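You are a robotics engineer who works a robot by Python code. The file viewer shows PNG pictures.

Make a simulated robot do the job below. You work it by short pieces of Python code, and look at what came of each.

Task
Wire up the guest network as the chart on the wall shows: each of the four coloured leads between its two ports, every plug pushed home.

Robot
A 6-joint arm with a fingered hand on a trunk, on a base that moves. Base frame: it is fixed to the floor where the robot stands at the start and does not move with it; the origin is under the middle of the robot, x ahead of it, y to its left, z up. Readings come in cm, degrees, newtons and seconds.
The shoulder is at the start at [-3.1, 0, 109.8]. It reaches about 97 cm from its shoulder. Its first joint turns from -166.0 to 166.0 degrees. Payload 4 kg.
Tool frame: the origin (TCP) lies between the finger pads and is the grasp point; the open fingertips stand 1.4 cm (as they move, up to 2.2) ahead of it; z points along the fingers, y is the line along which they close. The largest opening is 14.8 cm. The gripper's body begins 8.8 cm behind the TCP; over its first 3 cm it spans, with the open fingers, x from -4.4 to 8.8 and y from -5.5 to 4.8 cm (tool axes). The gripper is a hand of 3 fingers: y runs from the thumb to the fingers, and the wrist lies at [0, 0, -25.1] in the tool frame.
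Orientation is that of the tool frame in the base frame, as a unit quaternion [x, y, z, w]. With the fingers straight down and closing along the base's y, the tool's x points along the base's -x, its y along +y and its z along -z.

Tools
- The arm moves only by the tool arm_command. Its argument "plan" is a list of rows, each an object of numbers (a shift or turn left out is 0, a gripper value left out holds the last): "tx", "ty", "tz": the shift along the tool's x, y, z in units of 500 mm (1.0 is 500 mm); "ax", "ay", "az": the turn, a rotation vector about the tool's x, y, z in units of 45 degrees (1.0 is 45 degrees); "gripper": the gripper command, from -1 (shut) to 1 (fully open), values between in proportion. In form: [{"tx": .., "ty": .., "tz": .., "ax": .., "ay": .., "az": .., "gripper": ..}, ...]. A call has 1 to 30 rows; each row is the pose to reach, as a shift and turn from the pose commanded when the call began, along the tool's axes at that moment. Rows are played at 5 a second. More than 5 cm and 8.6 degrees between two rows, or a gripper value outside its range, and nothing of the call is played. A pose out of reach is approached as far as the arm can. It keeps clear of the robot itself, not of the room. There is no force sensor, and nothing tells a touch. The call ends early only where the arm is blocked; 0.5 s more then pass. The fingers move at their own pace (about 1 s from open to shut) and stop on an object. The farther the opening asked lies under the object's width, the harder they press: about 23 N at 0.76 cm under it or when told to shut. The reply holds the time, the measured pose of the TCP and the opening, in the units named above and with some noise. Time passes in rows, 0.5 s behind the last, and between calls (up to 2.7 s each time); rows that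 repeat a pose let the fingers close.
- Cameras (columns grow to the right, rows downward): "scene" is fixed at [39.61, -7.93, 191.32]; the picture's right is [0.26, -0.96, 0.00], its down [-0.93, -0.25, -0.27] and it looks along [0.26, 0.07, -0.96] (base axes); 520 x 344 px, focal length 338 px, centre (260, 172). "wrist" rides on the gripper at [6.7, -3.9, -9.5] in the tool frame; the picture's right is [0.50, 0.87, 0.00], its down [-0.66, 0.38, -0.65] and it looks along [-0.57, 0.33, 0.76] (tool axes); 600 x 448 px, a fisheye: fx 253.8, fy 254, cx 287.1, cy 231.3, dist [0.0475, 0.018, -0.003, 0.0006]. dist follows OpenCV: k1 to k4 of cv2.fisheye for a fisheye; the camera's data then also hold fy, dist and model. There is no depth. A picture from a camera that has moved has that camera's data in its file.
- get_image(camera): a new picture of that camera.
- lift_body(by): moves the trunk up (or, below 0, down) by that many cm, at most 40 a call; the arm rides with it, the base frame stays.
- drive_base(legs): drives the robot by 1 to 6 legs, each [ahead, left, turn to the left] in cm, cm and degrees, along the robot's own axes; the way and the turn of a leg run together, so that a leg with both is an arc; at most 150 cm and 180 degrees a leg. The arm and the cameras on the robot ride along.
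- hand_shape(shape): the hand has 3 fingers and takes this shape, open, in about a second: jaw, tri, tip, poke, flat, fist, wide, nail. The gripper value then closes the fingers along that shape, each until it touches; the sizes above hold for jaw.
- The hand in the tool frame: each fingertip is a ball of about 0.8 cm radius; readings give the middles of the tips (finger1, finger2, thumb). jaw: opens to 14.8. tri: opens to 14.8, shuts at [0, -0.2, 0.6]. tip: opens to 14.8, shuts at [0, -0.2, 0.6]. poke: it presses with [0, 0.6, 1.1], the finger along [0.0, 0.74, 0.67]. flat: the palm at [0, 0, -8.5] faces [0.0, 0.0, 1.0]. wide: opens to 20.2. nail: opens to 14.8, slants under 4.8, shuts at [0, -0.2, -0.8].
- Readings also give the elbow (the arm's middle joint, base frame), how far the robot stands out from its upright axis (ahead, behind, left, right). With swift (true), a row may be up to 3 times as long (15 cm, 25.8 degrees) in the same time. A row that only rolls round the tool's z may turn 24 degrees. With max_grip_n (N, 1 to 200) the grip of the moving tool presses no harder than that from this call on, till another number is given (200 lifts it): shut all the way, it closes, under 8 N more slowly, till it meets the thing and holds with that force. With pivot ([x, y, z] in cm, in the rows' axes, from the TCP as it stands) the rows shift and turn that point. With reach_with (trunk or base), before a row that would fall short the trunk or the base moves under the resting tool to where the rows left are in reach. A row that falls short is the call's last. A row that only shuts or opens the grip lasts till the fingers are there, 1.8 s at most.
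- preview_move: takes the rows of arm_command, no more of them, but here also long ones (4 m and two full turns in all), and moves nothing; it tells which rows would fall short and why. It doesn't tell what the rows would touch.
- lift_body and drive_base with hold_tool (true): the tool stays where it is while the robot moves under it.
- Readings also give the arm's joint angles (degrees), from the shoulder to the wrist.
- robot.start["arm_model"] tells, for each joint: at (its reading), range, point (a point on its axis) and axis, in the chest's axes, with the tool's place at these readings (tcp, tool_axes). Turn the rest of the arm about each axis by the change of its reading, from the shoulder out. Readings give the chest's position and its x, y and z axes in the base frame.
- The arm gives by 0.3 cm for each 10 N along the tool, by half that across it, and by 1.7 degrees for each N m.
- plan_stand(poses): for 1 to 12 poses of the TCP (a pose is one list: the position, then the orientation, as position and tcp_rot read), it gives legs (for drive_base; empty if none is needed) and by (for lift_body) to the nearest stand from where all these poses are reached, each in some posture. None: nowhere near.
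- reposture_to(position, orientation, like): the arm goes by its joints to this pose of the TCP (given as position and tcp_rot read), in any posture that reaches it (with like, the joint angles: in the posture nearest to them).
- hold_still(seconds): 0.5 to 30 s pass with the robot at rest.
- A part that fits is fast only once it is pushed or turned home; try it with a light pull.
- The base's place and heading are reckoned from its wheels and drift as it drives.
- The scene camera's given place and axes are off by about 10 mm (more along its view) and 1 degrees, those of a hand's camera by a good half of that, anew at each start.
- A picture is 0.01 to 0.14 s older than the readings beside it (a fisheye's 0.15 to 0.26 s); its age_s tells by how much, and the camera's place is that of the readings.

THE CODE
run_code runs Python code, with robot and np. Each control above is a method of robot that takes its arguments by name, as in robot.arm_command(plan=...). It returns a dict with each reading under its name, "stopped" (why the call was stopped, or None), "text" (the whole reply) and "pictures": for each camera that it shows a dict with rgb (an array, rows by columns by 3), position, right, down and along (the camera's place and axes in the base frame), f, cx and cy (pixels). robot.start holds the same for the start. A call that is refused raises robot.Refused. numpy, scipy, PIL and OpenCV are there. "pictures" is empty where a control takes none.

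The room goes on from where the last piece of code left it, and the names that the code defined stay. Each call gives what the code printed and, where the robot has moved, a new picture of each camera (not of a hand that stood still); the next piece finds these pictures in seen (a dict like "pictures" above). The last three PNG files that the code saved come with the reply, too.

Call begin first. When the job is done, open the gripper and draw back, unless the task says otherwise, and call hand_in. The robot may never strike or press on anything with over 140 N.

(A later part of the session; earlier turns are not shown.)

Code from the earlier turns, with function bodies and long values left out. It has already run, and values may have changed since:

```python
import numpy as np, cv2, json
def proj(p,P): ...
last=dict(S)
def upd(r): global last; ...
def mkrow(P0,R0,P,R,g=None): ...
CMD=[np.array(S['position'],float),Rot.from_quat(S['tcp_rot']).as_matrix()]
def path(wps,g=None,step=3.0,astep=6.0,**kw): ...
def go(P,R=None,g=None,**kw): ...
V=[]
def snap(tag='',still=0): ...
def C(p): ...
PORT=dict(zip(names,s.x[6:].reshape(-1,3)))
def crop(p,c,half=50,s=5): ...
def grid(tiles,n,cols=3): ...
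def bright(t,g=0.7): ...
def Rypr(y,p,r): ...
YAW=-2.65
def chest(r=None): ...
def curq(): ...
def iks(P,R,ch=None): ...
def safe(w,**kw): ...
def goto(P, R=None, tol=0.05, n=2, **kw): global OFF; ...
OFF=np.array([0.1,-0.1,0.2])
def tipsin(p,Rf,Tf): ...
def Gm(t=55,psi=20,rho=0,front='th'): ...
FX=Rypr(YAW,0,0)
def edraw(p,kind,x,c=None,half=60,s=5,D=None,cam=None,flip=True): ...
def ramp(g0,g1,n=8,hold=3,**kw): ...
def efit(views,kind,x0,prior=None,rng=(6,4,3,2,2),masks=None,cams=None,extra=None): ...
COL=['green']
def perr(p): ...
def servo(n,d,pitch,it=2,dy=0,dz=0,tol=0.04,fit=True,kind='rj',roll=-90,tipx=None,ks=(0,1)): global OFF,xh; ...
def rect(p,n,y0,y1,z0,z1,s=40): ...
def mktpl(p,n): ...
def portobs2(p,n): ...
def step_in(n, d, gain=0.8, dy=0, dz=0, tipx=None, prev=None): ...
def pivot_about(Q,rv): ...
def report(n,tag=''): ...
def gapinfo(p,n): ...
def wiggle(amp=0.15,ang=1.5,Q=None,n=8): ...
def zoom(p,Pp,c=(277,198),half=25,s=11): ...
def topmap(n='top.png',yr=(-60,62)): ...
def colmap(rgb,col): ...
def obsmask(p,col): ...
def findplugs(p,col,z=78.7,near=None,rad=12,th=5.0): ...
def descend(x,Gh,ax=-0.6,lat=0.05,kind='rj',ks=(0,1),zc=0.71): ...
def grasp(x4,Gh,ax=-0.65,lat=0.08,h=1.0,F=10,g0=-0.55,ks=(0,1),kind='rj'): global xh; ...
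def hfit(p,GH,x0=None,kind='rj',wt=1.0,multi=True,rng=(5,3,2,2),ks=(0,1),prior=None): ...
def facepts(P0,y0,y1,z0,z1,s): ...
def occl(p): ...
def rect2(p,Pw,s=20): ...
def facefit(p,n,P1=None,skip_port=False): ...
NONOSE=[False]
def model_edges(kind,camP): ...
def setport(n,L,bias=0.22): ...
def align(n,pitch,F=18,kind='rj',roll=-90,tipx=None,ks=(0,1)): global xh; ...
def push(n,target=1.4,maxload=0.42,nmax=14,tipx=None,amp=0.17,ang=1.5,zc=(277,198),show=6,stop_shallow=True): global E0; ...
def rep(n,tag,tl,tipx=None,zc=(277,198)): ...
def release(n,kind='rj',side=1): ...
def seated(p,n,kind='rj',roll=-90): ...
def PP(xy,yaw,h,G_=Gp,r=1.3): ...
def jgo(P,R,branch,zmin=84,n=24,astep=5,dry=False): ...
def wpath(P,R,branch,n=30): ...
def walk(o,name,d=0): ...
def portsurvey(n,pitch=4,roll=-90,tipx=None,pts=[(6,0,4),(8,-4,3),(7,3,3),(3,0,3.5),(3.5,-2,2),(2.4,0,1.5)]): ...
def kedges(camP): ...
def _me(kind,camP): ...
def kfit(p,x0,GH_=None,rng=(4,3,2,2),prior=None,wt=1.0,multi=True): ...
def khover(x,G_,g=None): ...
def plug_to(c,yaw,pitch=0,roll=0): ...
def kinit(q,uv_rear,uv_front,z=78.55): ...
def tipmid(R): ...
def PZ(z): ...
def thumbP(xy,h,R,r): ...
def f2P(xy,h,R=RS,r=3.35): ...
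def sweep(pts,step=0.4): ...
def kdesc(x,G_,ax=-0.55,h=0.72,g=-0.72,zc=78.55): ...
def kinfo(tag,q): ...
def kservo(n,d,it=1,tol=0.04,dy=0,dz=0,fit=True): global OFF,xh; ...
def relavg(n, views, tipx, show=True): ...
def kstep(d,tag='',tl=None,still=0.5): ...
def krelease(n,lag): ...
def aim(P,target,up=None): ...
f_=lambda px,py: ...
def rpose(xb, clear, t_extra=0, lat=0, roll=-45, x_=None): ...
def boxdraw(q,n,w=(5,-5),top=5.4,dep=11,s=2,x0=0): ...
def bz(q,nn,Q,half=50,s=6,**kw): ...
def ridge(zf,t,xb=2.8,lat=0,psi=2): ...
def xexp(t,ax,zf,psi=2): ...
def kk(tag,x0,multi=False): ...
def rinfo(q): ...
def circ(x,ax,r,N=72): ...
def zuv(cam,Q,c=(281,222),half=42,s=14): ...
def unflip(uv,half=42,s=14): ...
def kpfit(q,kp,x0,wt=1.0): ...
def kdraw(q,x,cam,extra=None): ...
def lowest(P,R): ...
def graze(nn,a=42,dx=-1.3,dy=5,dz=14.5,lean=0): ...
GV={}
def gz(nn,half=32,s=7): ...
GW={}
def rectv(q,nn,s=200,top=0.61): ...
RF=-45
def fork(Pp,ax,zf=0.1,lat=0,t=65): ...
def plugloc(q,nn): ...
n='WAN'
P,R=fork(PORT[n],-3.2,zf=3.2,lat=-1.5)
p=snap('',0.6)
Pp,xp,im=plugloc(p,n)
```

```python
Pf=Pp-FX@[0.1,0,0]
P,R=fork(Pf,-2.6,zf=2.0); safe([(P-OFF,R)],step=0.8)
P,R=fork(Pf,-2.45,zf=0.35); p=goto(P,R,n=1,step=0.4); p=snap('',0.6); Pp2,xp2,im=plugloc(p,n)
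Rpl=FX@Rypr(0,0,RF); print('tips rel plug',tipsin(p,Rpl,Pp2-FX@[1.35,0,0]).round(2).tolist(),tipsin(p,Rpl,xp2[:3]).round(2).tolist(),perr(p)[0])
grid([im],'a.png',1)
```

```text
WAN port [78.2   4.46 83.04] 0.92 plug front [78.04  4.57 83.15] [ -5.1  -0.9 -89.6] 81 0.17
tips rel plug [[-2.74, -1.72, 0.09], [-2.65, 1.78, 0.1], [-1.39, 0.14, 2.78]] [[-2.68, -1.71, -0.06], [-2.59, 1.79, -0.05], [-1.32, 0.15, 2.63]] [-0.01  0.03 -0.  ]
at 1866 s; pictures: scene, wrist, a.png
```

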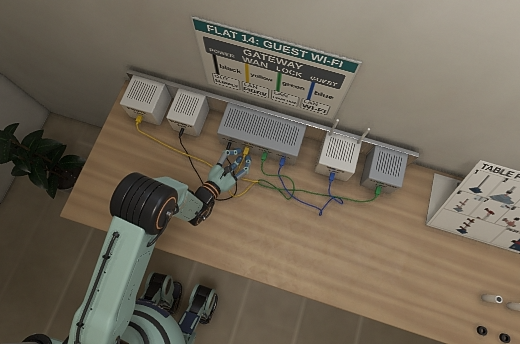

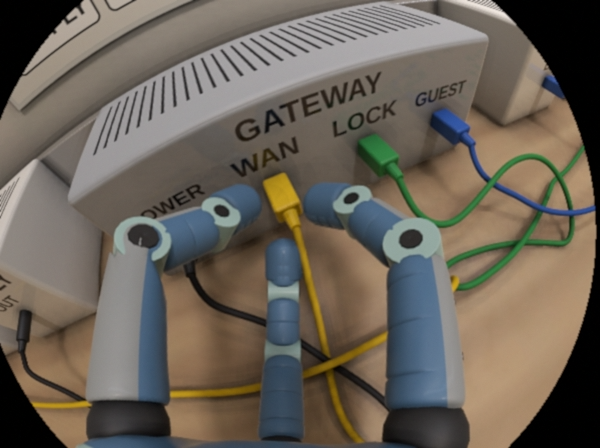

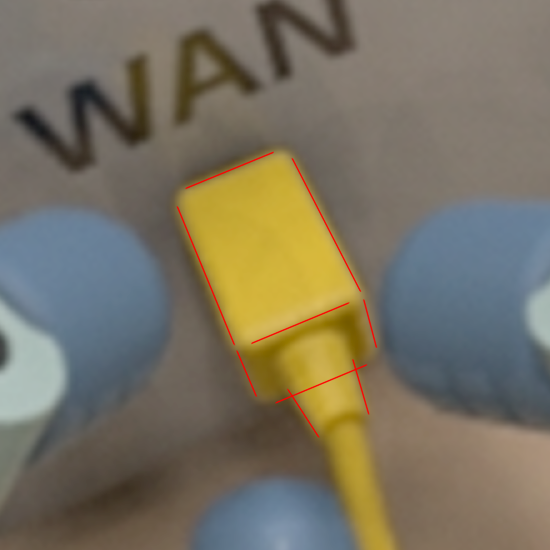

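```python
def forkpush(nn,steps=(0.35,0.25,0.2,0.15,0.12,0.1,0.1),maxlag=0.55):
    Rpl=FX@Rypr(0,0,RF); tl=[]
    d=Rpl@np.array([0.15,0,-0.3]); rows=[mkrow(CMD[0],CMD[1],CMD[0]+d*a,CMD[1],-0.68-0.22*a) for a in(.2,.4,.6,.8,1,1,1)]
    upd(robot.arm_command(plan=rows,max_grip_n=20)); CMD[0]=CMD[0]+d
    q=snap('',0.5); e0=FX.T@perr(q)[0]; print('closed',last['grip_width'],q['tips'].round(2).tolist(),e0.round(2)); tl.append(np.ascontiguousarray(bright(crop(q,(283,200),45,5))[::-1,::-1]))
    for s in steps:
        go(CMD[0]+FX@[s,0,0],step=0.1); q=snap('',0.5); e=FX.T@perr(q)[0]
        print(s,'lag',e.round(2),last['grip_width'],q['tips'].round(2).tolist()); tl.append(np.ascontiguousarray(bright(crop(q,(283,200),45,5))[::-1,::-1]))
        if -e[0]>maxlag: break
    grid(tl,'a.png',4); return e
e=forkpush(n)
```

```text
closed 0.68 [[0.97, 0.61, 0.66], [-1.13, 0.64, 0.6], [-0.03, -1.26, 0.62]] [0.01 0.14 0.06]
0.35 lag [-0.07  0.04 -0.08] 0.64 [[0.97, 0.61, 0.66], [-1.01, 0.63, 0.62], [-0.03, -1.26, 0.62]]
0.25 lag [-0.35  0.15  0.01] 0.73 [[1.02, 0.65, 0.62], [-0.96, 0.62, 0.61], [-0.03, -1.26, 0.62]]
0.2 lag [-0.38  0.09 -0.01] 0.8 [[1.02, 0.67, 0.45], [-0.96, 0.62, 0.61], [-0.03, -1.26, 0.62]]
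0.15 lag [-0.6   0.12 -0.05] 0.79 [[1.01, 0.56, 0.6], [-0.96, 0.62, 0.61], [-0.03, -1.26, 0.62]]
at 1875 s; pictures: scene, wrist, a.png
```

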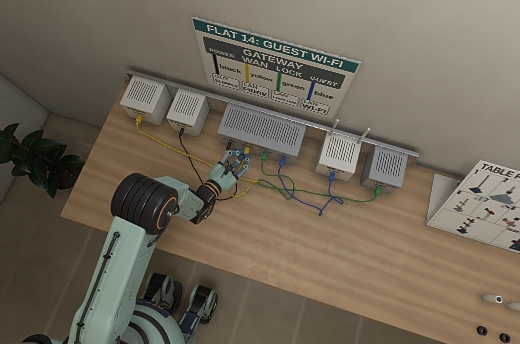

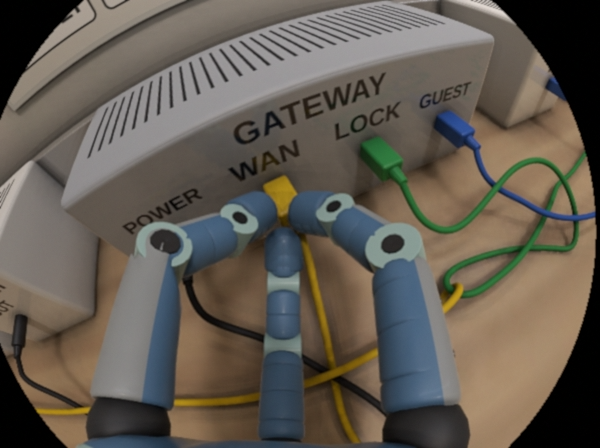

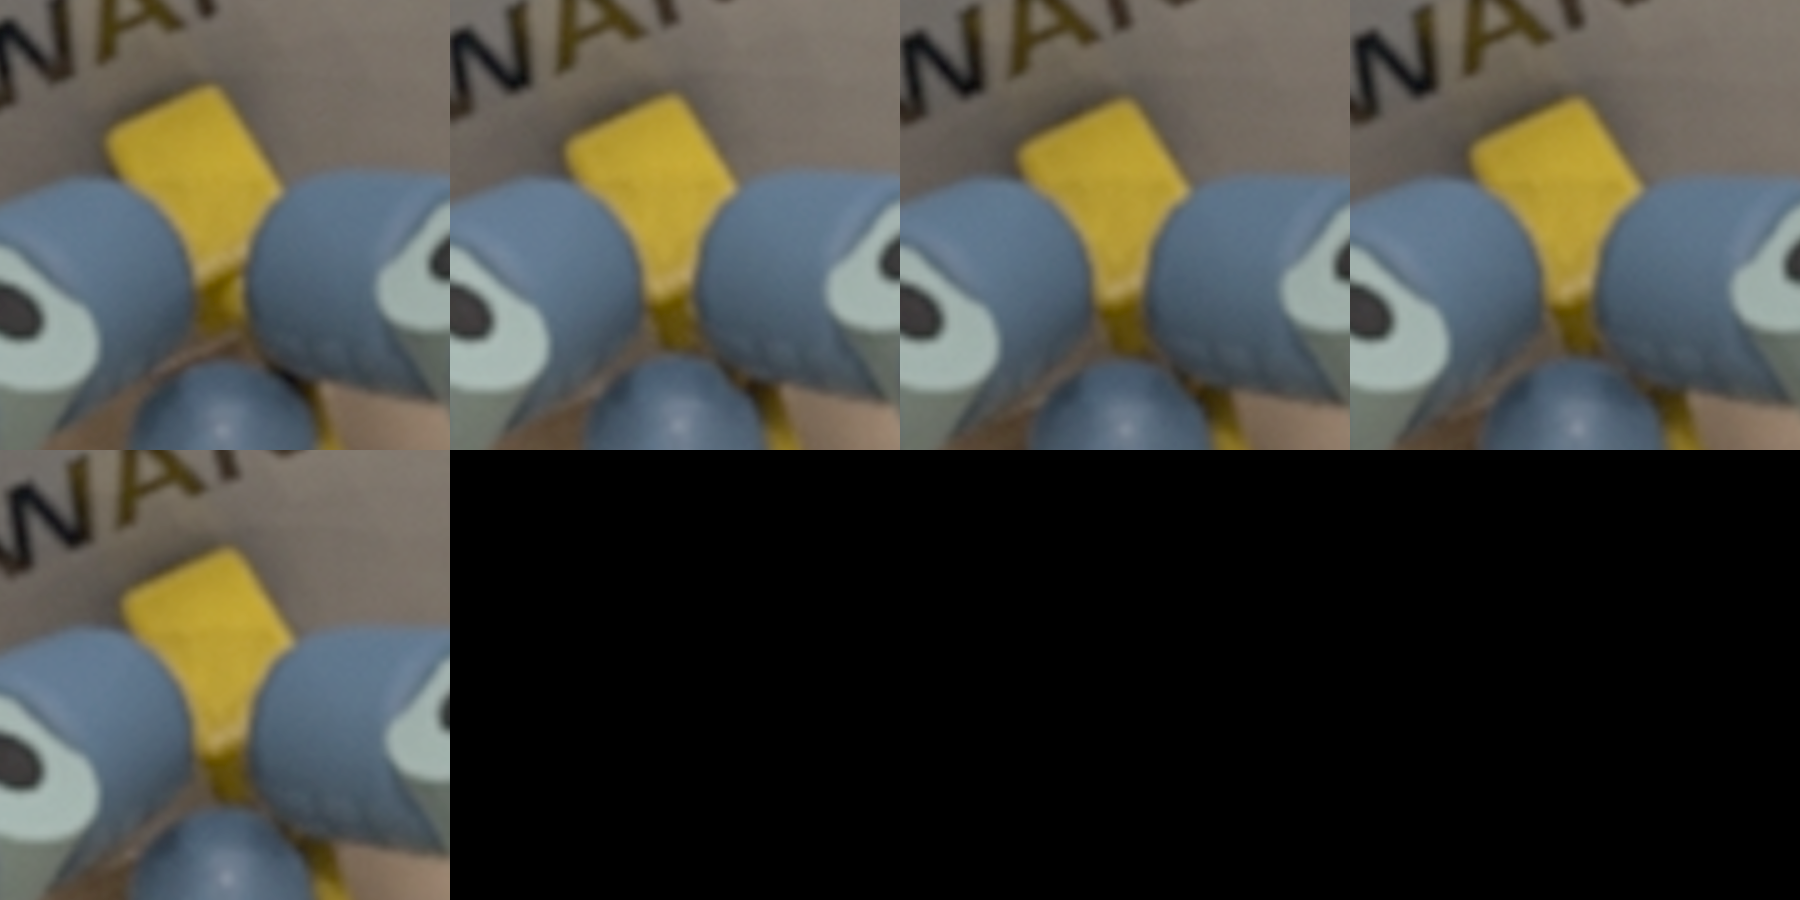

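```python
def forkend(nn,e):
    Rpl=FX@Rypr(0,0,RF)
    wiggle(0.1,0); wiggle(0.1,0); q=snap('',0.5); e=FX.T@perr(q)[0]; print('after wiggle',e.round(2),q['tips'].round(2).tolist())
    go(CMD[0]+FX@[-0.4,0,0],step=0.15); ramp(-0.9,-0.68,4,hold=1,max_grip_n=200)
    go(CMD[0]+Rpl@[-0.7,0,1.0],step=0.4); go(CMD[0]+Rpl@[-1.5,0,3.5],step=1)
def look(nn,**kw):
    k=dict(a=42,dx=-1.5,dy=3,dz=11.5); k.update(kw); P,R=graze(nn,**k); W=lowest(P,R); assert W[:,2].min()>84.5
    w=wpath(P+[0,0,4],R,0); r=path(w,step=2,astep=6); assert not r['stopped']; safe([(P,R)],step=1.5); return snap('',0.7)
forkend(n,e); safe([(np.array([68,6,93.]),CMD[1])],step=1.5)
q=look('WAN'); grid([rectv(GW['WAN'],'WAN'),rectv(q,'WAN')],'a.png',2); print(perr(q))
```

```text
after wiggle [-0.59  0.15 -0.07] [[1.1, 0.61, 0.58], [-0.96, 0.62, 0.61], [-0.03, -1.26, 0.62]]
range [ -5.  35.  88.  14. -70. -26.] [  9.  39. 134. 128. -57. 128.]
(array([ 0.04, -0.03,  0.08]), array([-0.1 , -0.34, -0.23]))
at 1895 s; pictures: scene, wrist, a.png
```

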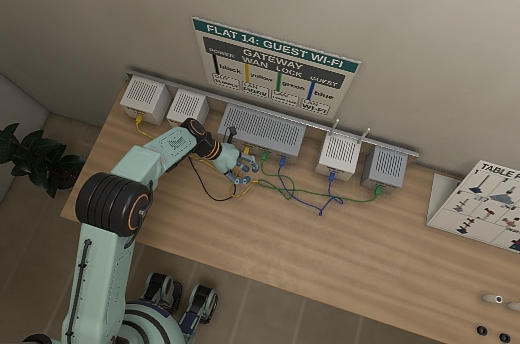

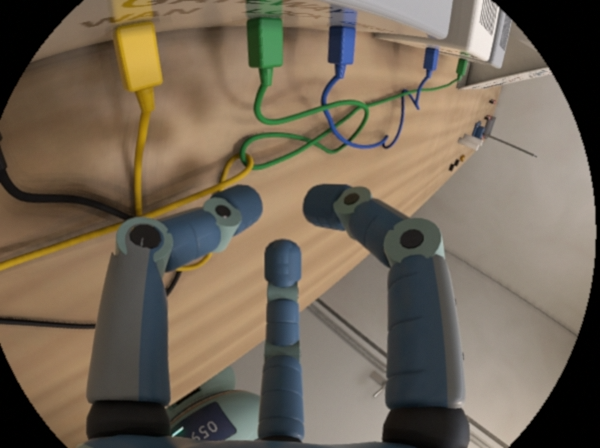

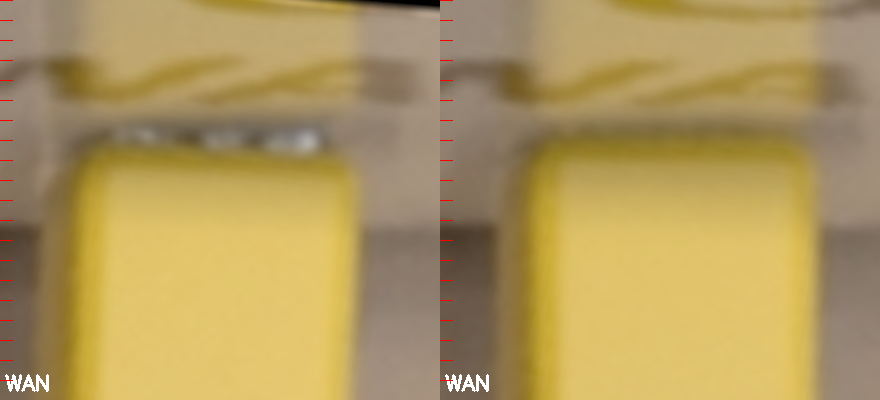

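```python
GW['WAN']=q
def forkgo(nn):
    P,R=fork(PORT[nn],-3.2,zf=3.2,lat=-1.5); p=goto(P,R,n=0,step=1.2); p=snap('',0.6); Pp,xp,im0=plugloc(p,nn)
    assert np.linalg.norm(Pp-PORT[nn])<0.8
    Pf=Pp-FX@[0.1,0,0]; P,R=fork(Pf,-2.6,zf=2.0); safe([(P-OFF,R)],step=0.8)
    P,R=fork(Pf,-2.45,zf=0.35); p=goto(P,R,n=1,step=0.4); p=snap('',0.6); Pp2,xp2,im=plugloc(p,nn)
    Rpl=FX@Rypr(0,0,RF); t=(tipsin(p,Rpl,Pp2-FX@[1.35,0,0])+tipsin(p,Rpl,xp2[:3]))[:2].mean(0)/2; print('finger mid rel plug',t.round(2),perr(p)[0].round(2))
    c=np.array([-2.66,0.02,0.03])-t; assert np.abs(c).max()<0.45
    go(CMD[0]+Rpl@(c*0.7),step=0.2); grid([im0,im],'b.png',2)
n='LOCK'; COL[0]='green'
safe([(CMD[0]+[-1,0,6],CMD[1])],step=1.5)
P,R=fork(PORT[n],-5,zf=9,lat=-4); w=wpath(P,R,0); r=path(w,step=2,astep=6,g=-0.68); print(r['stopped'],curq())
forkgo(n)
```

```text
range [ -3.  36.  92.   5. -64. -20.] [ 15.  37. 127. 124. -58. 134.]
None [ 14.2  36.4 127.    5.7 -64.7 133.8]
LOCK port [77.95 -1.79 83.02] 0.9 plug front [78.13 -1.86 82.76] [ -2.8  -1.2 -90.7] 46 0.16
LOCK port [77.93 -1.86 83.06] 0.81 plug front [77.9  -1.86 83.04] [ -3.   -0.5 -90.4] 77 0.16
finger mid rel plug [-2.68  0.04  0.1 ] [-0.01  0.    0.05]
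at 1909 s; pictures: scene, wrist, b.png
```

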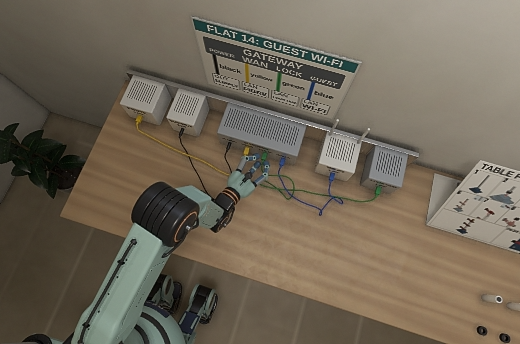

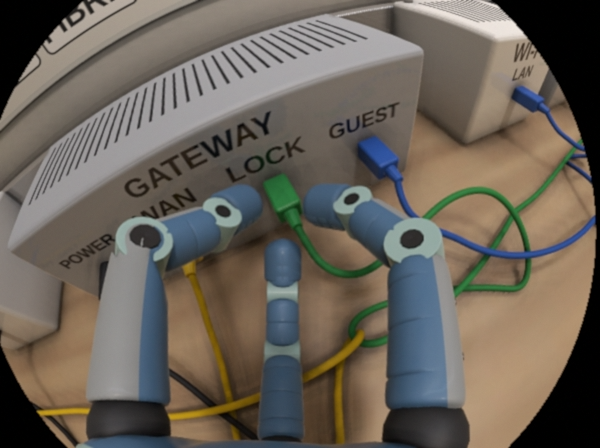

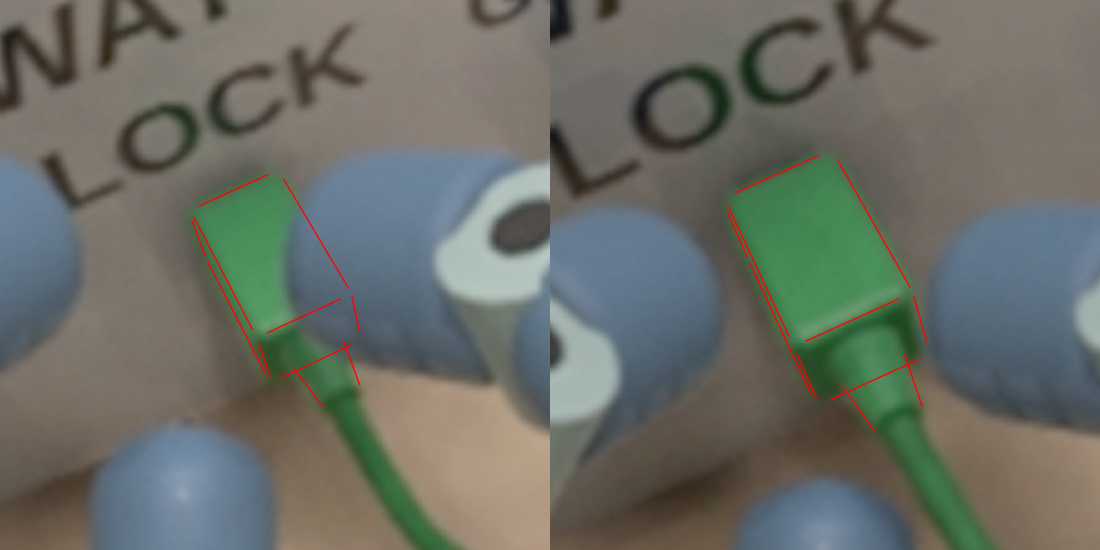

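```python
e=forkpush(n); forkend(n,e)
n='GUEST'; COL[0]='blue'
P,R=fork(PORT[n],-4,zf=6,lat=-3); safe([(P,R)],step=1.5)
forkgo(n)
```

```text
closed 0.55 [[1.1, 0.69, 0.64], [-1.12, 0.61, 0.73], [-0.12, -1.14, 0.57]] [0.07 0.04 0.11]
0.35 lag [-0.01 -0.02  0.07] 0.78 [[0.99, 0.64, 0.53], [-1.06, 0.61, 0.63], [-0.03, -1.19, 0.6]]
0.25 lag [-0.28 -0.08  0.02] 0.7 [[1.01, 0.54, 0.61], [-1.06, 0.61, 0.63], [-0.03, -1.19, 0.6]]
0.2 lag [-0.57 -0.08  0.06] 0.75 [[1.01, 0.54, 0.61], [-1.07, 0.72, 0.59], [-0.03, -1.19, 0.6]]
after wiggle [-0.5   0.1  -0.01] [[1.03, 0.6, 0.55], [-1.0, 0.58, 0.63], [-0.03, -1.19, 0.6]]
GUEST port [77.68 -8.2  82.95] 0.63 plug front [77.59 -8.21 82.98] [ -2.1  -1.  -90.4] 54 0.11
GUEST port [77.56 -8.24 82.91] 0.77 plug front [77.47 -8.27 82.95] [ -2.7  -0.5 -91.3] 73 0.11
finger mid rel plug [-2.6   0.23  0.02] [-0.03  0.04 -0.04]
at 1934 s; pictures: scene, wrist, a.png, b.png
```

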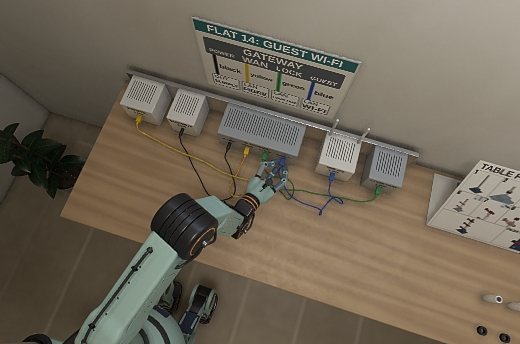

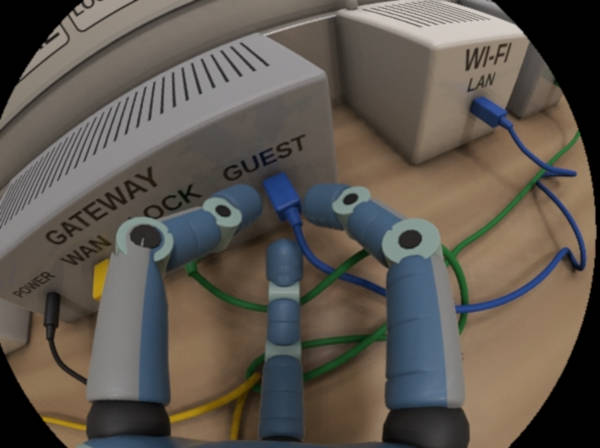

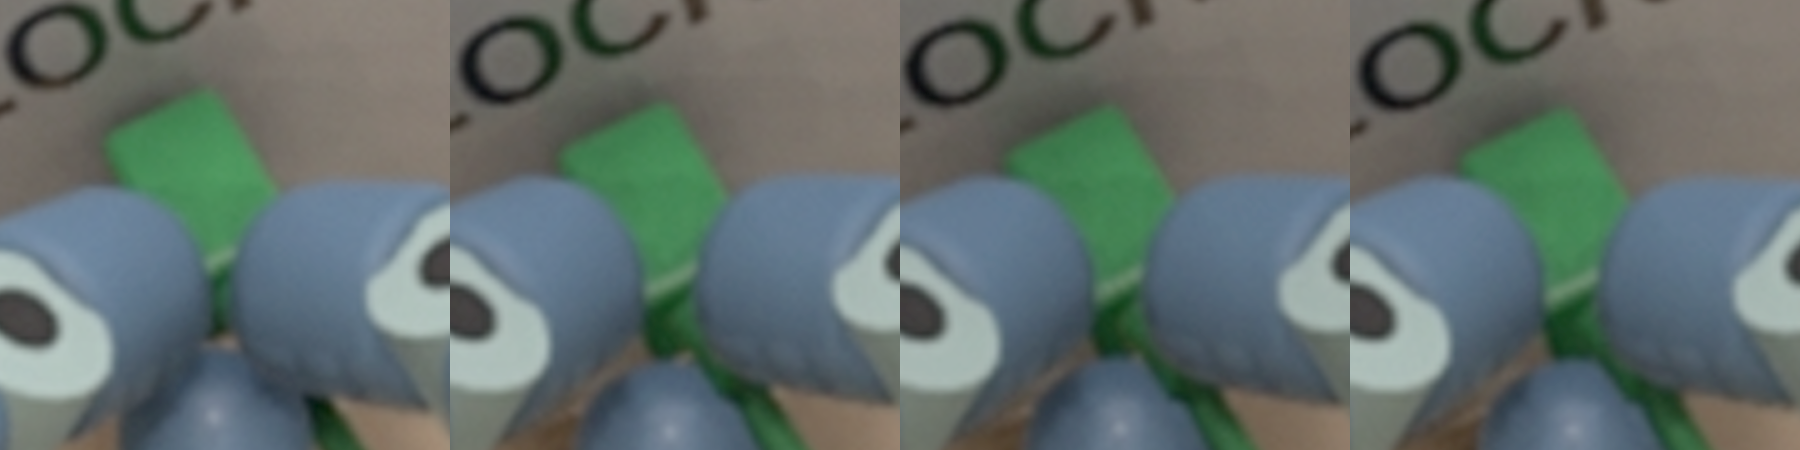

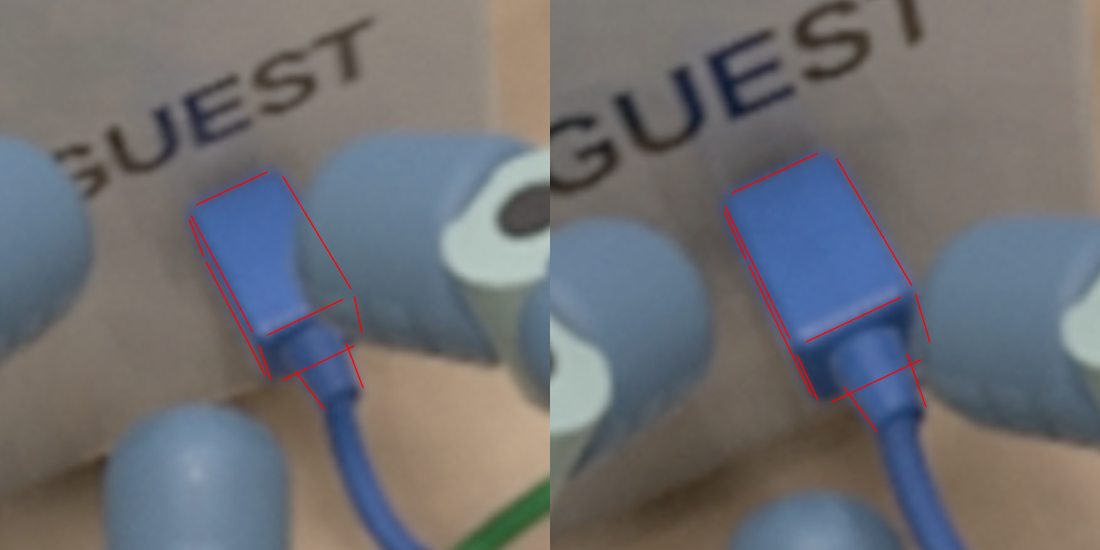

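```python
e=forkpush(n); forkend(n,e)
safe([(np.array([66,-8,96.]),CMD[1])],step=1.5)
for nn in['WIFI','HUB']:
    P,R=fork(PORT[nn],-2.1)
    try: print(nn,P.round(1),[(np.round(a[0]),a[1]) for a in iks(P,R)])
    except Exception as ex: print(nn,ex)
print(chest()[0]); print({k:last[k] for k in last if k not in('pictures','text')})
```

```text
closed 0.79 [[0.95, 0.58, 0.61], [-0.87, 0.49, 0.55], [0.02, -1.27, 0.6]] [-0.07 -0.04  0.09]
0.35 lag [ 0.03 -0.09 -0.03] 0.83 [[0.95, 0.58, 0.61], [-1.12, 0.71, 0.73], [0.02, -1.27, 0.6]]
0.25 lag [-0.4  -0.09  0.04] 0.7 [[0.95, 0.58, 0.61], [-1.13, 0.57, 0.6], [0.02, -1.27, 0.6]]
0.2 lag [-0.41 -0.1   0.07] 0.89 [[0.99, 0.61, 0.51], [-1.13, 0.57, 0.6], [0.02, -1.27, 0.6]]
0.15 lag [-0.58 -0.08  0.11] 0.79 [[0.98, 0.65, 0.63], [-1.17, 0.6, 0.57], [0.02, -1.27, 0.6]]
after wiggle [-0.54 -0.12  0.07] [[0.98, 0.65, 0.63], [-1.15, 0.57, 0.62], [0.02, -1.27, 0.6]]
WIFI [ 73.  -24.9  83.6] [(array([ 42.,  60.,  89., -29., -53., 149.]), np.float64(2.842170943040401e-14)), (array([ 42.,  60.,  89., 151.,  53., -31.]), np.float64(2.842170943040401e-14))]
HUB [ 72.3 -40.8  83.6] [(array([ 53.,  76.,  53., -54., -42., 175.]), np.float64(1.4210854715202004e-14)), (array([ 53.,  76.,  53., 126.,  42.,  -5.]), np.float64(1.4210854715202004e-14))]
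[  9.81  21.35 110.47]
{'stopped': None, 't': 1954.7, 'position': [65.95, -7.97, 95.93], 'tcp_rot': [0.685, -0.422, 0.583, -0.112], 'grip_width': 2.32, 'shape': 'jaw', 'fingertips': [[1.67, 1.02, 0.57], [-1.77, 1.06, 0.6], [0.04, -1.85, 0.59]], 'joint angles': [32.5, 31.9, 0.0, 129.5, -14.4, -63.0, 140.0], 'elbow': [36.28, 8.57, 136.39], "joints allow a turn about the tool's z of": [30.0, -310.0], 'trunk travel left (down, up)': [-25.1, 6.6], 'robot x, y, heading': [16.0, 20.97, -0.5], 'stands out': [53.0, 29.2, 35.4, 33.3], 'chest position': [9.81, 21.35, 110.47], 'chest axes': [[0.9881, -0.0126, -0.1534], [0.0128, 0.9999, 0.0], [0.1534, -0.0019, 0.9882]]}
at 1955 s; pictures: scene, wrist, a.png
```

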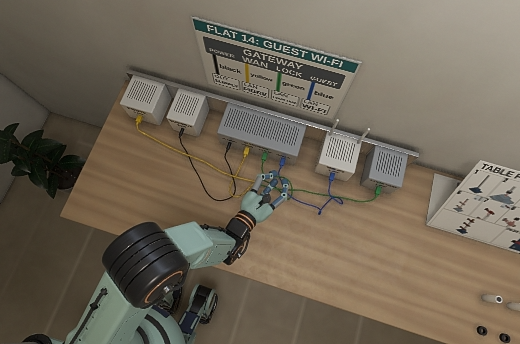

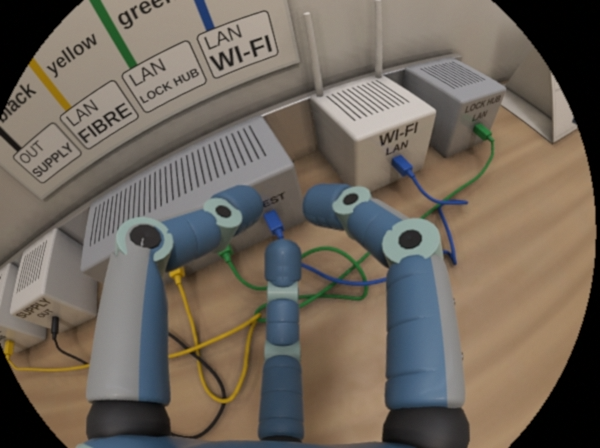

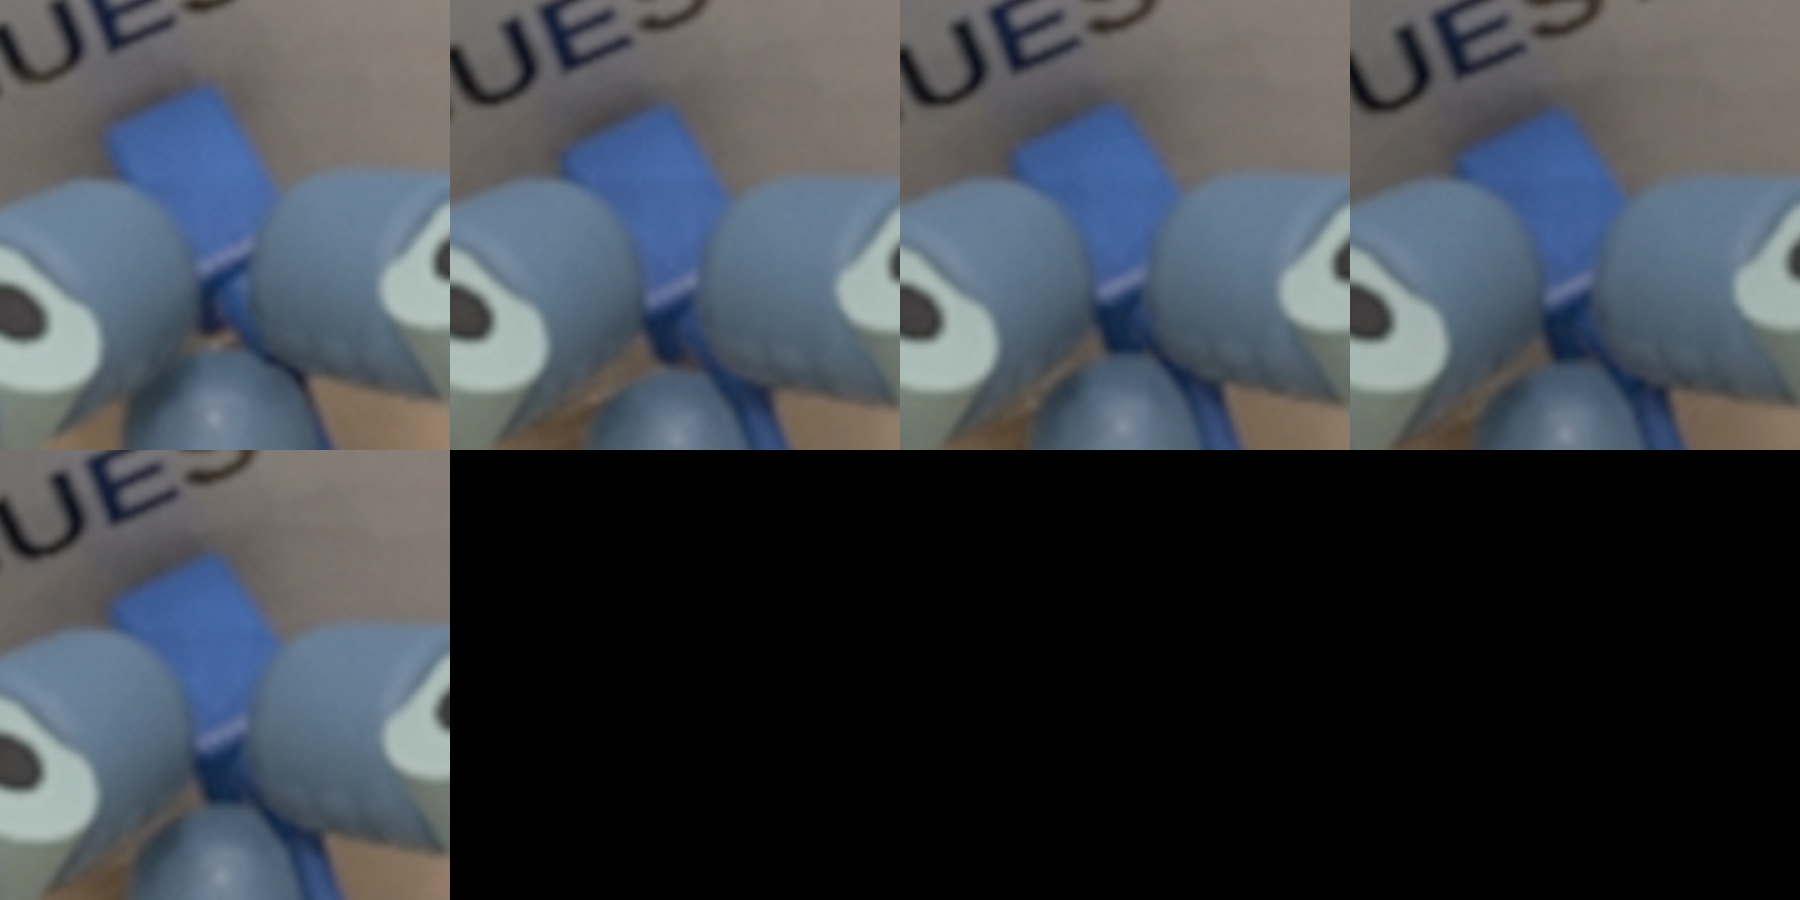

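```python
RF=-58; n='HUB'; COL[0]='green'
for a_ in [(-2.0,0.1,0),(-3.2,3.2,-1.5),(-4,6,-4)]:
    P,R=fork(PORT[n],*a_); print(P.round(1),np.round(iks(P,R)[0][0]),lowest(P,R)[:,2].min())
P,R=fork(PORT[n],-4,zf=6,lat=-4); safe([(np.array([66,-20,95.]),R),(P+[-1,0,2],R),(P,R)],step=2,astep=5,g=-0.68)
forkgo(n); print(curq())
```

```text
[ 72.4 -40.6  83.4] [ 52.  76.  55. -43. -45. 154.] 79.1
[ 71.2 -38.8  86.3] [ 52.  69.  67. -40. -48. 150.] 82.0
[ 70.5 -37.7  89.9] [ 52.  63.  74. -40. -49. 149.] 85.6
HUB port [ 75.83 -41.56  83.03] 0.93 plug front [ 75.85 -41.5   82.88] [ -4.8  -1.  -90.4] 75 0.18
HUB port [ 75.67 -41.6   82.99] 0.93 plug front [ 75.52 -41.6   82.93] [ -2.7  -1.8 -90.3] 93 0.2
finger mid rel plug [-2.57  0.07  0.06] [-0.05  0.03 -0.02]
[ 51.7  75.1  58.1 -41.6 -46.2 152.5]
at 1965 s; pictures: scene, wrist, b.png
```

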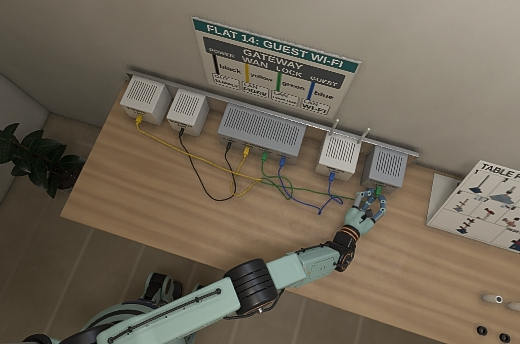

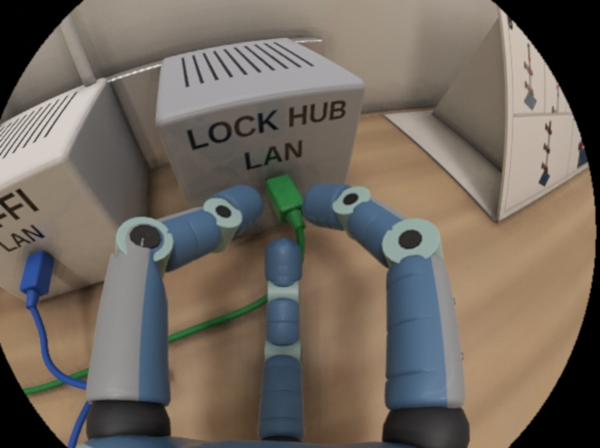

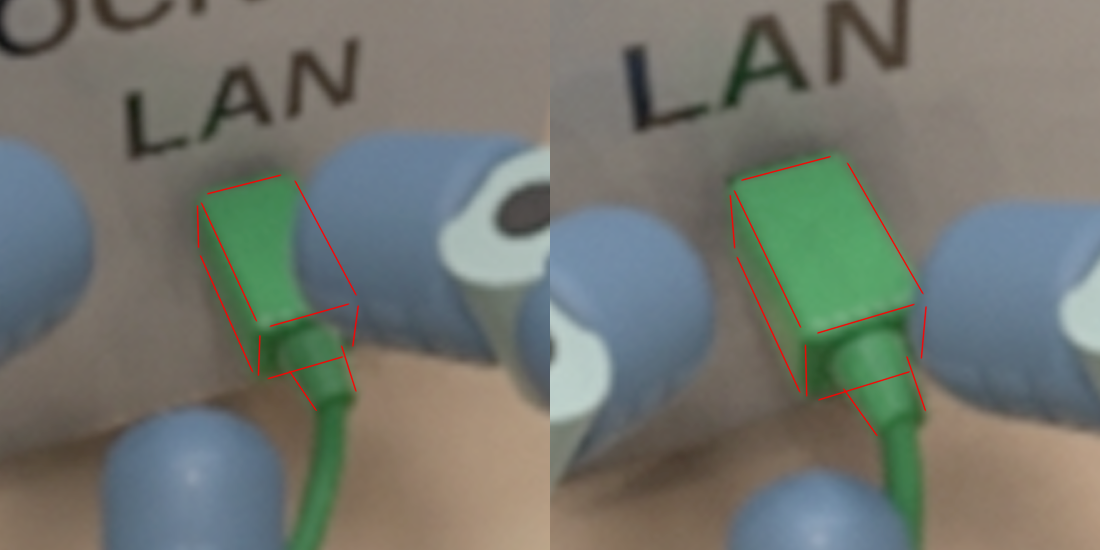

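```python
e=forkpush(n); forkend(n,e)
safe([(np.array([66,-36,95.]),CMD[1]),(np.array([66,-24,95.]),CMD[1])],step=2)
GX={}
P,R=graze('WIFI',a=42,dx=-1.5,dy=3,dz=11.5); w=wpath(P+[-1,0,7],R,0)
print('max x of camera',max((P_+R_@[8.8,-5,-9.5])[0] for P_,R_ in w))
r=path(w,step=2,astep=6); print(r['stopped'],curq(),perr(snap('',0.5)))
```

```text
closed 0.65 [[1.03, 0.62, 0.61], [-0.85, 0.6, 0.6], [-0.02, -1.12, 0.58]] [ 0.2  -0.11  0.08]
0.35 lag [-0.07  0.02  0.01] 0.66 [[1.03, 0.62, 0.61], [-0.93, 0.59, 0.62], [-0.02, -1.12, 0.58]]
0.25 lag [-0.24  0.03 -0.07] 0.71 [[1.03, 0.62, 0.61], [-0.93, 0.59, 0.62], [-0.02, -1.12, 0.58]]
0.2 lag [-0.31 -0.02 -0.07] 0.84 [[1.06, 0.6, 0.54], [-1.06, 0.63, 0.6], [-0.02, -1.12, 0.58]]
0.15 lag [-0.45 -0.14 -0.1 ] 0.62 [[0.99, 0.58, 0.61], [-1.06, 0.63, 0.6], [-0.02, -1.12, 0.58]]
0.12 lag [-0.52 -0.12 -0.13] 0.77 [[1.19, 0.61, 0.62], [-0.93, 0.58, 0.59], [-0.02, -1.12, 0.58]]
0.1 lag [-0.71  0.05 -0.06] 0.78 [[1.19, 0.61, 0.62], [-1.14, 0.6, 0.57], [-0.02, -1.12, 0.58]]
after wiggle [-0.76  0.06 -0.03] [[0.91, 0.63, 0.58], [-1.03, 0.56, 0.66], [-0.02, -1.12, 0.58]]
range [ 25.  42.  69. -22. -61. -57.] [ 46.  47. 112. 133. -46. 129.]
max x of camera 76.73300650475649
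None [ 31.2  46.4  69.6 132.1 -45.1 -56.4] (array([ 0.26, -0.12, -0.09]), array([-0.24, -0.27,  0.01]))
at 1996 s; pictures: scene, wrist, a.png
```

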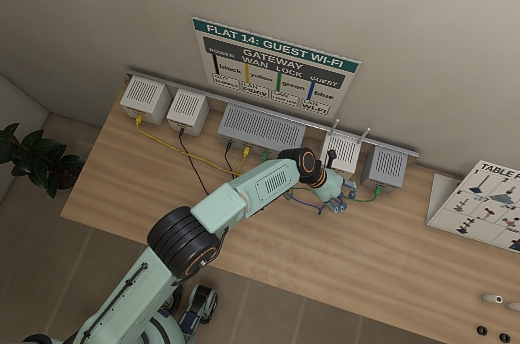

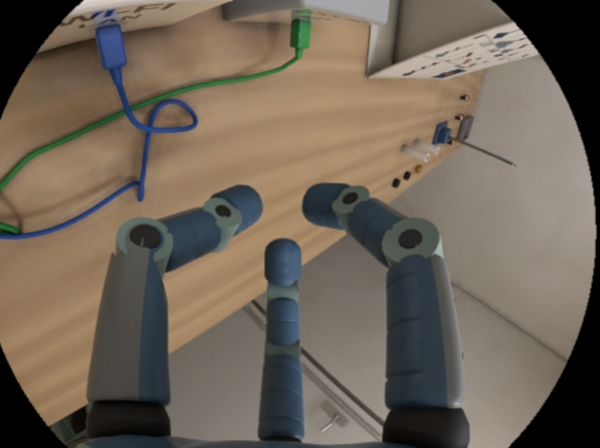

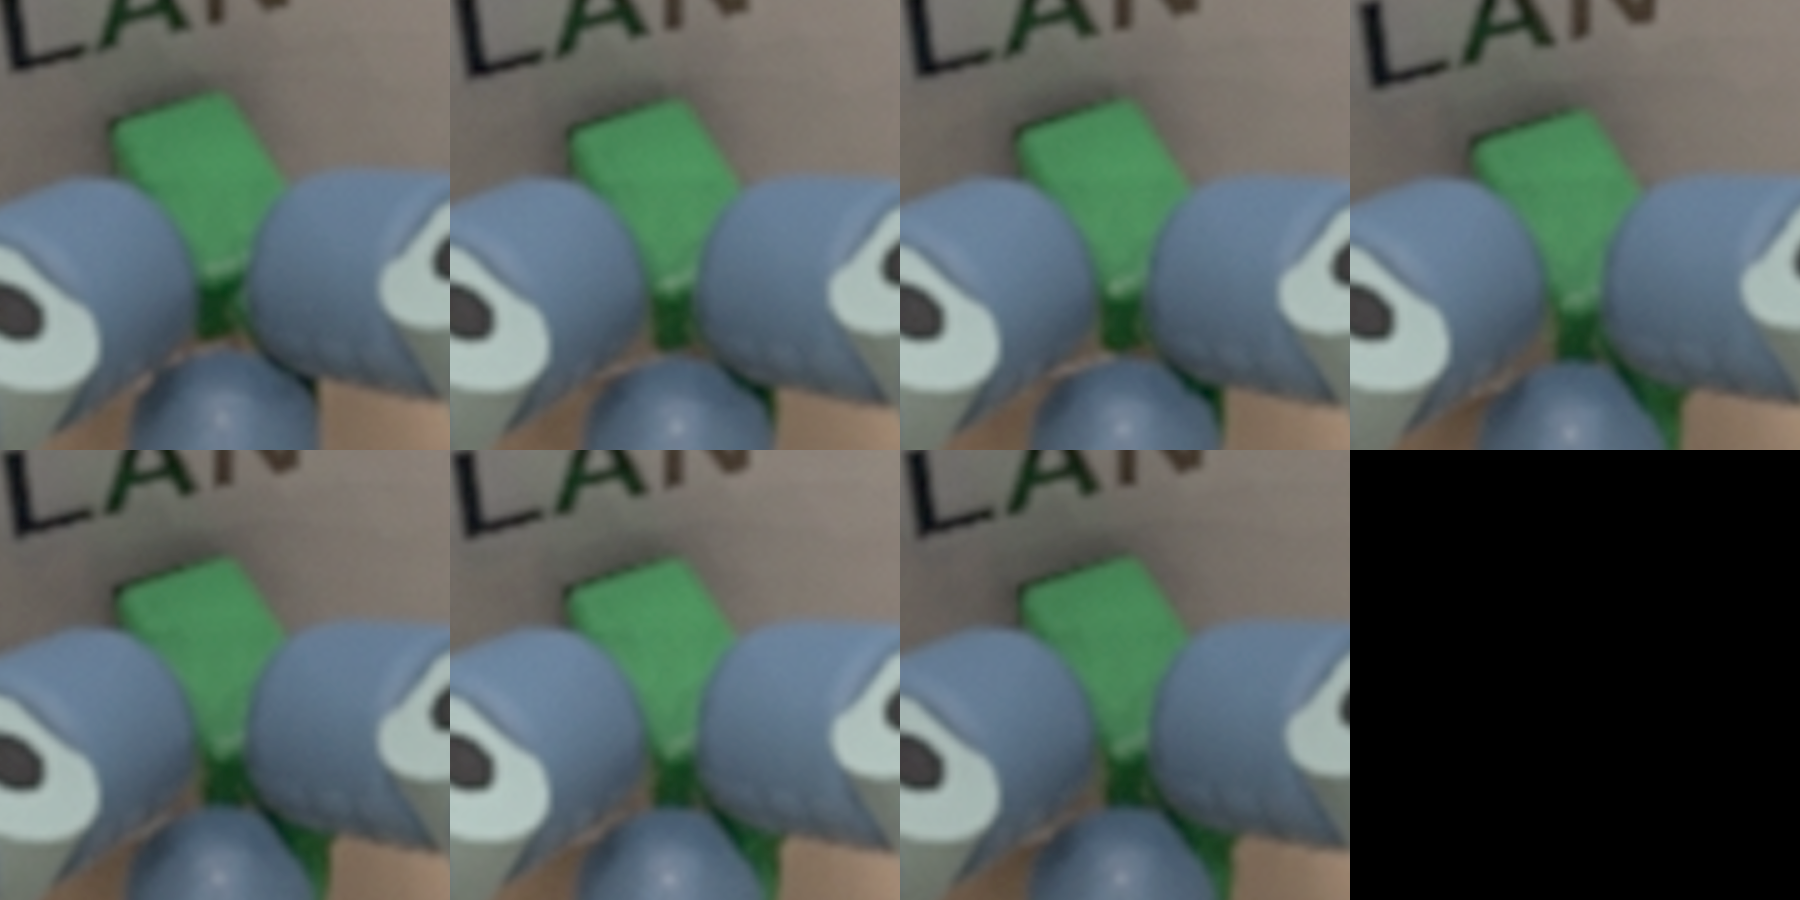

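```python
for nn,kw in [('HUB',dict(a=55,dy=7,dz=11.5)),('WIFI',{}),('GUEST',{}),('LOCK',{}),('WAN',{}),('POWER',{}),('SUPPLY',{}),('FIBRE',{})]:
    k=dict(a=42,dx=-1.5,dy=3,dz=11.5); k.update(kw); P,R=graze(nn,**k); W=lowest(P,R); s=iks(P,R)[0][0]
    if s[2]<22 or W[:,2].min()<84.6: print('skip',nn,s,W[:,2].min()); continue
    safe([(P,R)],step=2.5); GX[nn]=snap('',0.7)
grid([rectv(GX[nn],nn) for nn in GX],'a.png',4)
grid([rectv(GW['HUB'],'HUB before'),rectv(GX['HUB'],'HUB after')],'b.png',2)
```

```text
Traceback (most recent call last):
  File "code256", line 6, in <module>
    grid([rectv(GW['HUB'],'HUB before'),rectv(GX['HUB'],'HUB after')],'b.png',2)
          ~~~~~^^^^^^^^^^^^^^^^^^^^^^^^
  File "code246", line 8, in rectv
    Q=PORT[nn]+np.stack([X,Y,np.full_like(X,top)],-1)@FX.T; uv=proj(C(q),Q.reshape(-1,3)).reshape(*X.shape,2).astype(np.float32)
      ~~~~^^^^
KeyError: 'HUB before'
at 2014 s; pictures: scene, wrist, a.png
```

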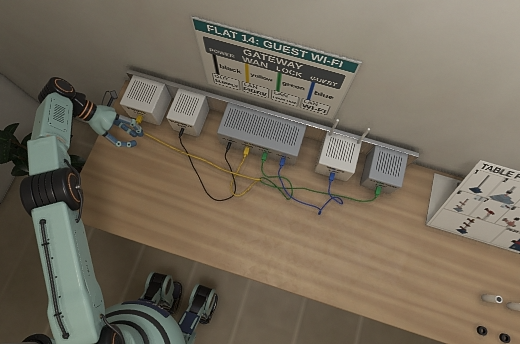

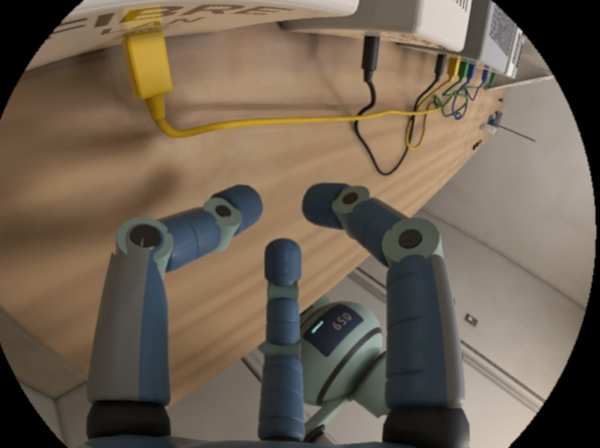

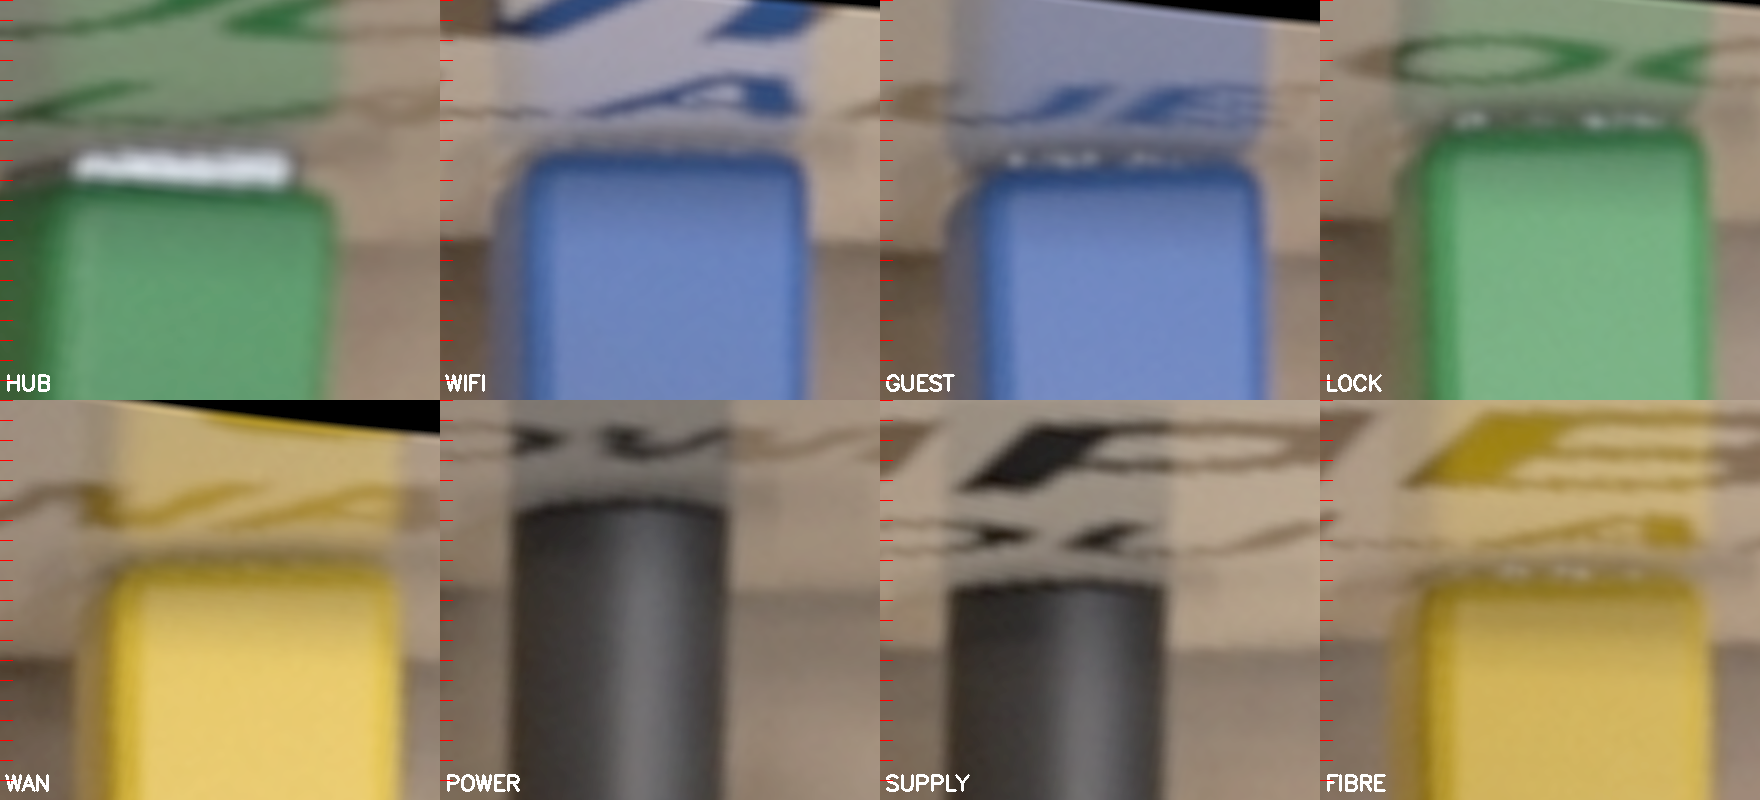

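```python
ids=[i for i,v in enumerate(V) if v['tag']=='rel']; print([(i,V[i]['cP'].round(0).tolist()) for i in ids])
tl=[]
for i in ids:
    if V[i]['cP'][1]<-33:
        print(i,end=' '); tl+=list(seated(V[i],'HUB'))
hub=[i for i in range(len(V)-40,len(V)) if V[i]['cP'][1]<-37 and V[i]['cP'][2]<88 and V[i]['cP'][0]>70]
print(hub)
for i in hub[2:4]:
    print(i,end=' '); t=seated(V[i],'HUB')
tl+=list(t)
grid(tl[-6:],'a.png',2)
```

```text
[(250, [75.0, -6.0, 83.0]), (251, [73.0, -4.0, 85.0]), (294, [75.0, 1.0, 83.0]), (295, [74.0, 2.0, 85.0]), (341, [74.0, -23.0, 84.0]), (342, [72.0, -22.0, 85.0]), (379, [76.0, 7.0, 83.0]), (380, [74.0, 8.0, 85.0]), (496, [76.0, 13.0, 84.0]), (497, [74.0, 14.0, 85.0]), (622, [76.0, 29.0, 84.0]), (623, [75.0, 29.0, 86.0]), (624, [76.0, 31.0, 86.0]), (667, [78.0, 47.0, 83.0]), (668, [76.0, 48.0, 84.0])]
[716, 717, 718, 719, 720, 721, 722, 723, 724, 725, 726, 727, 728]
718 HUB body front rel. port [-0.11 -0.   -0.  ] angles [-0.87 -1.33 -0.17] 90 0.22 0.93
719 HUB body front rel. port [-0.16 -0.01  0.  ] angles [-0.03 -1.15 -0.17] 92 0.22 0.93
at 2014 s; pictures: a.png
```

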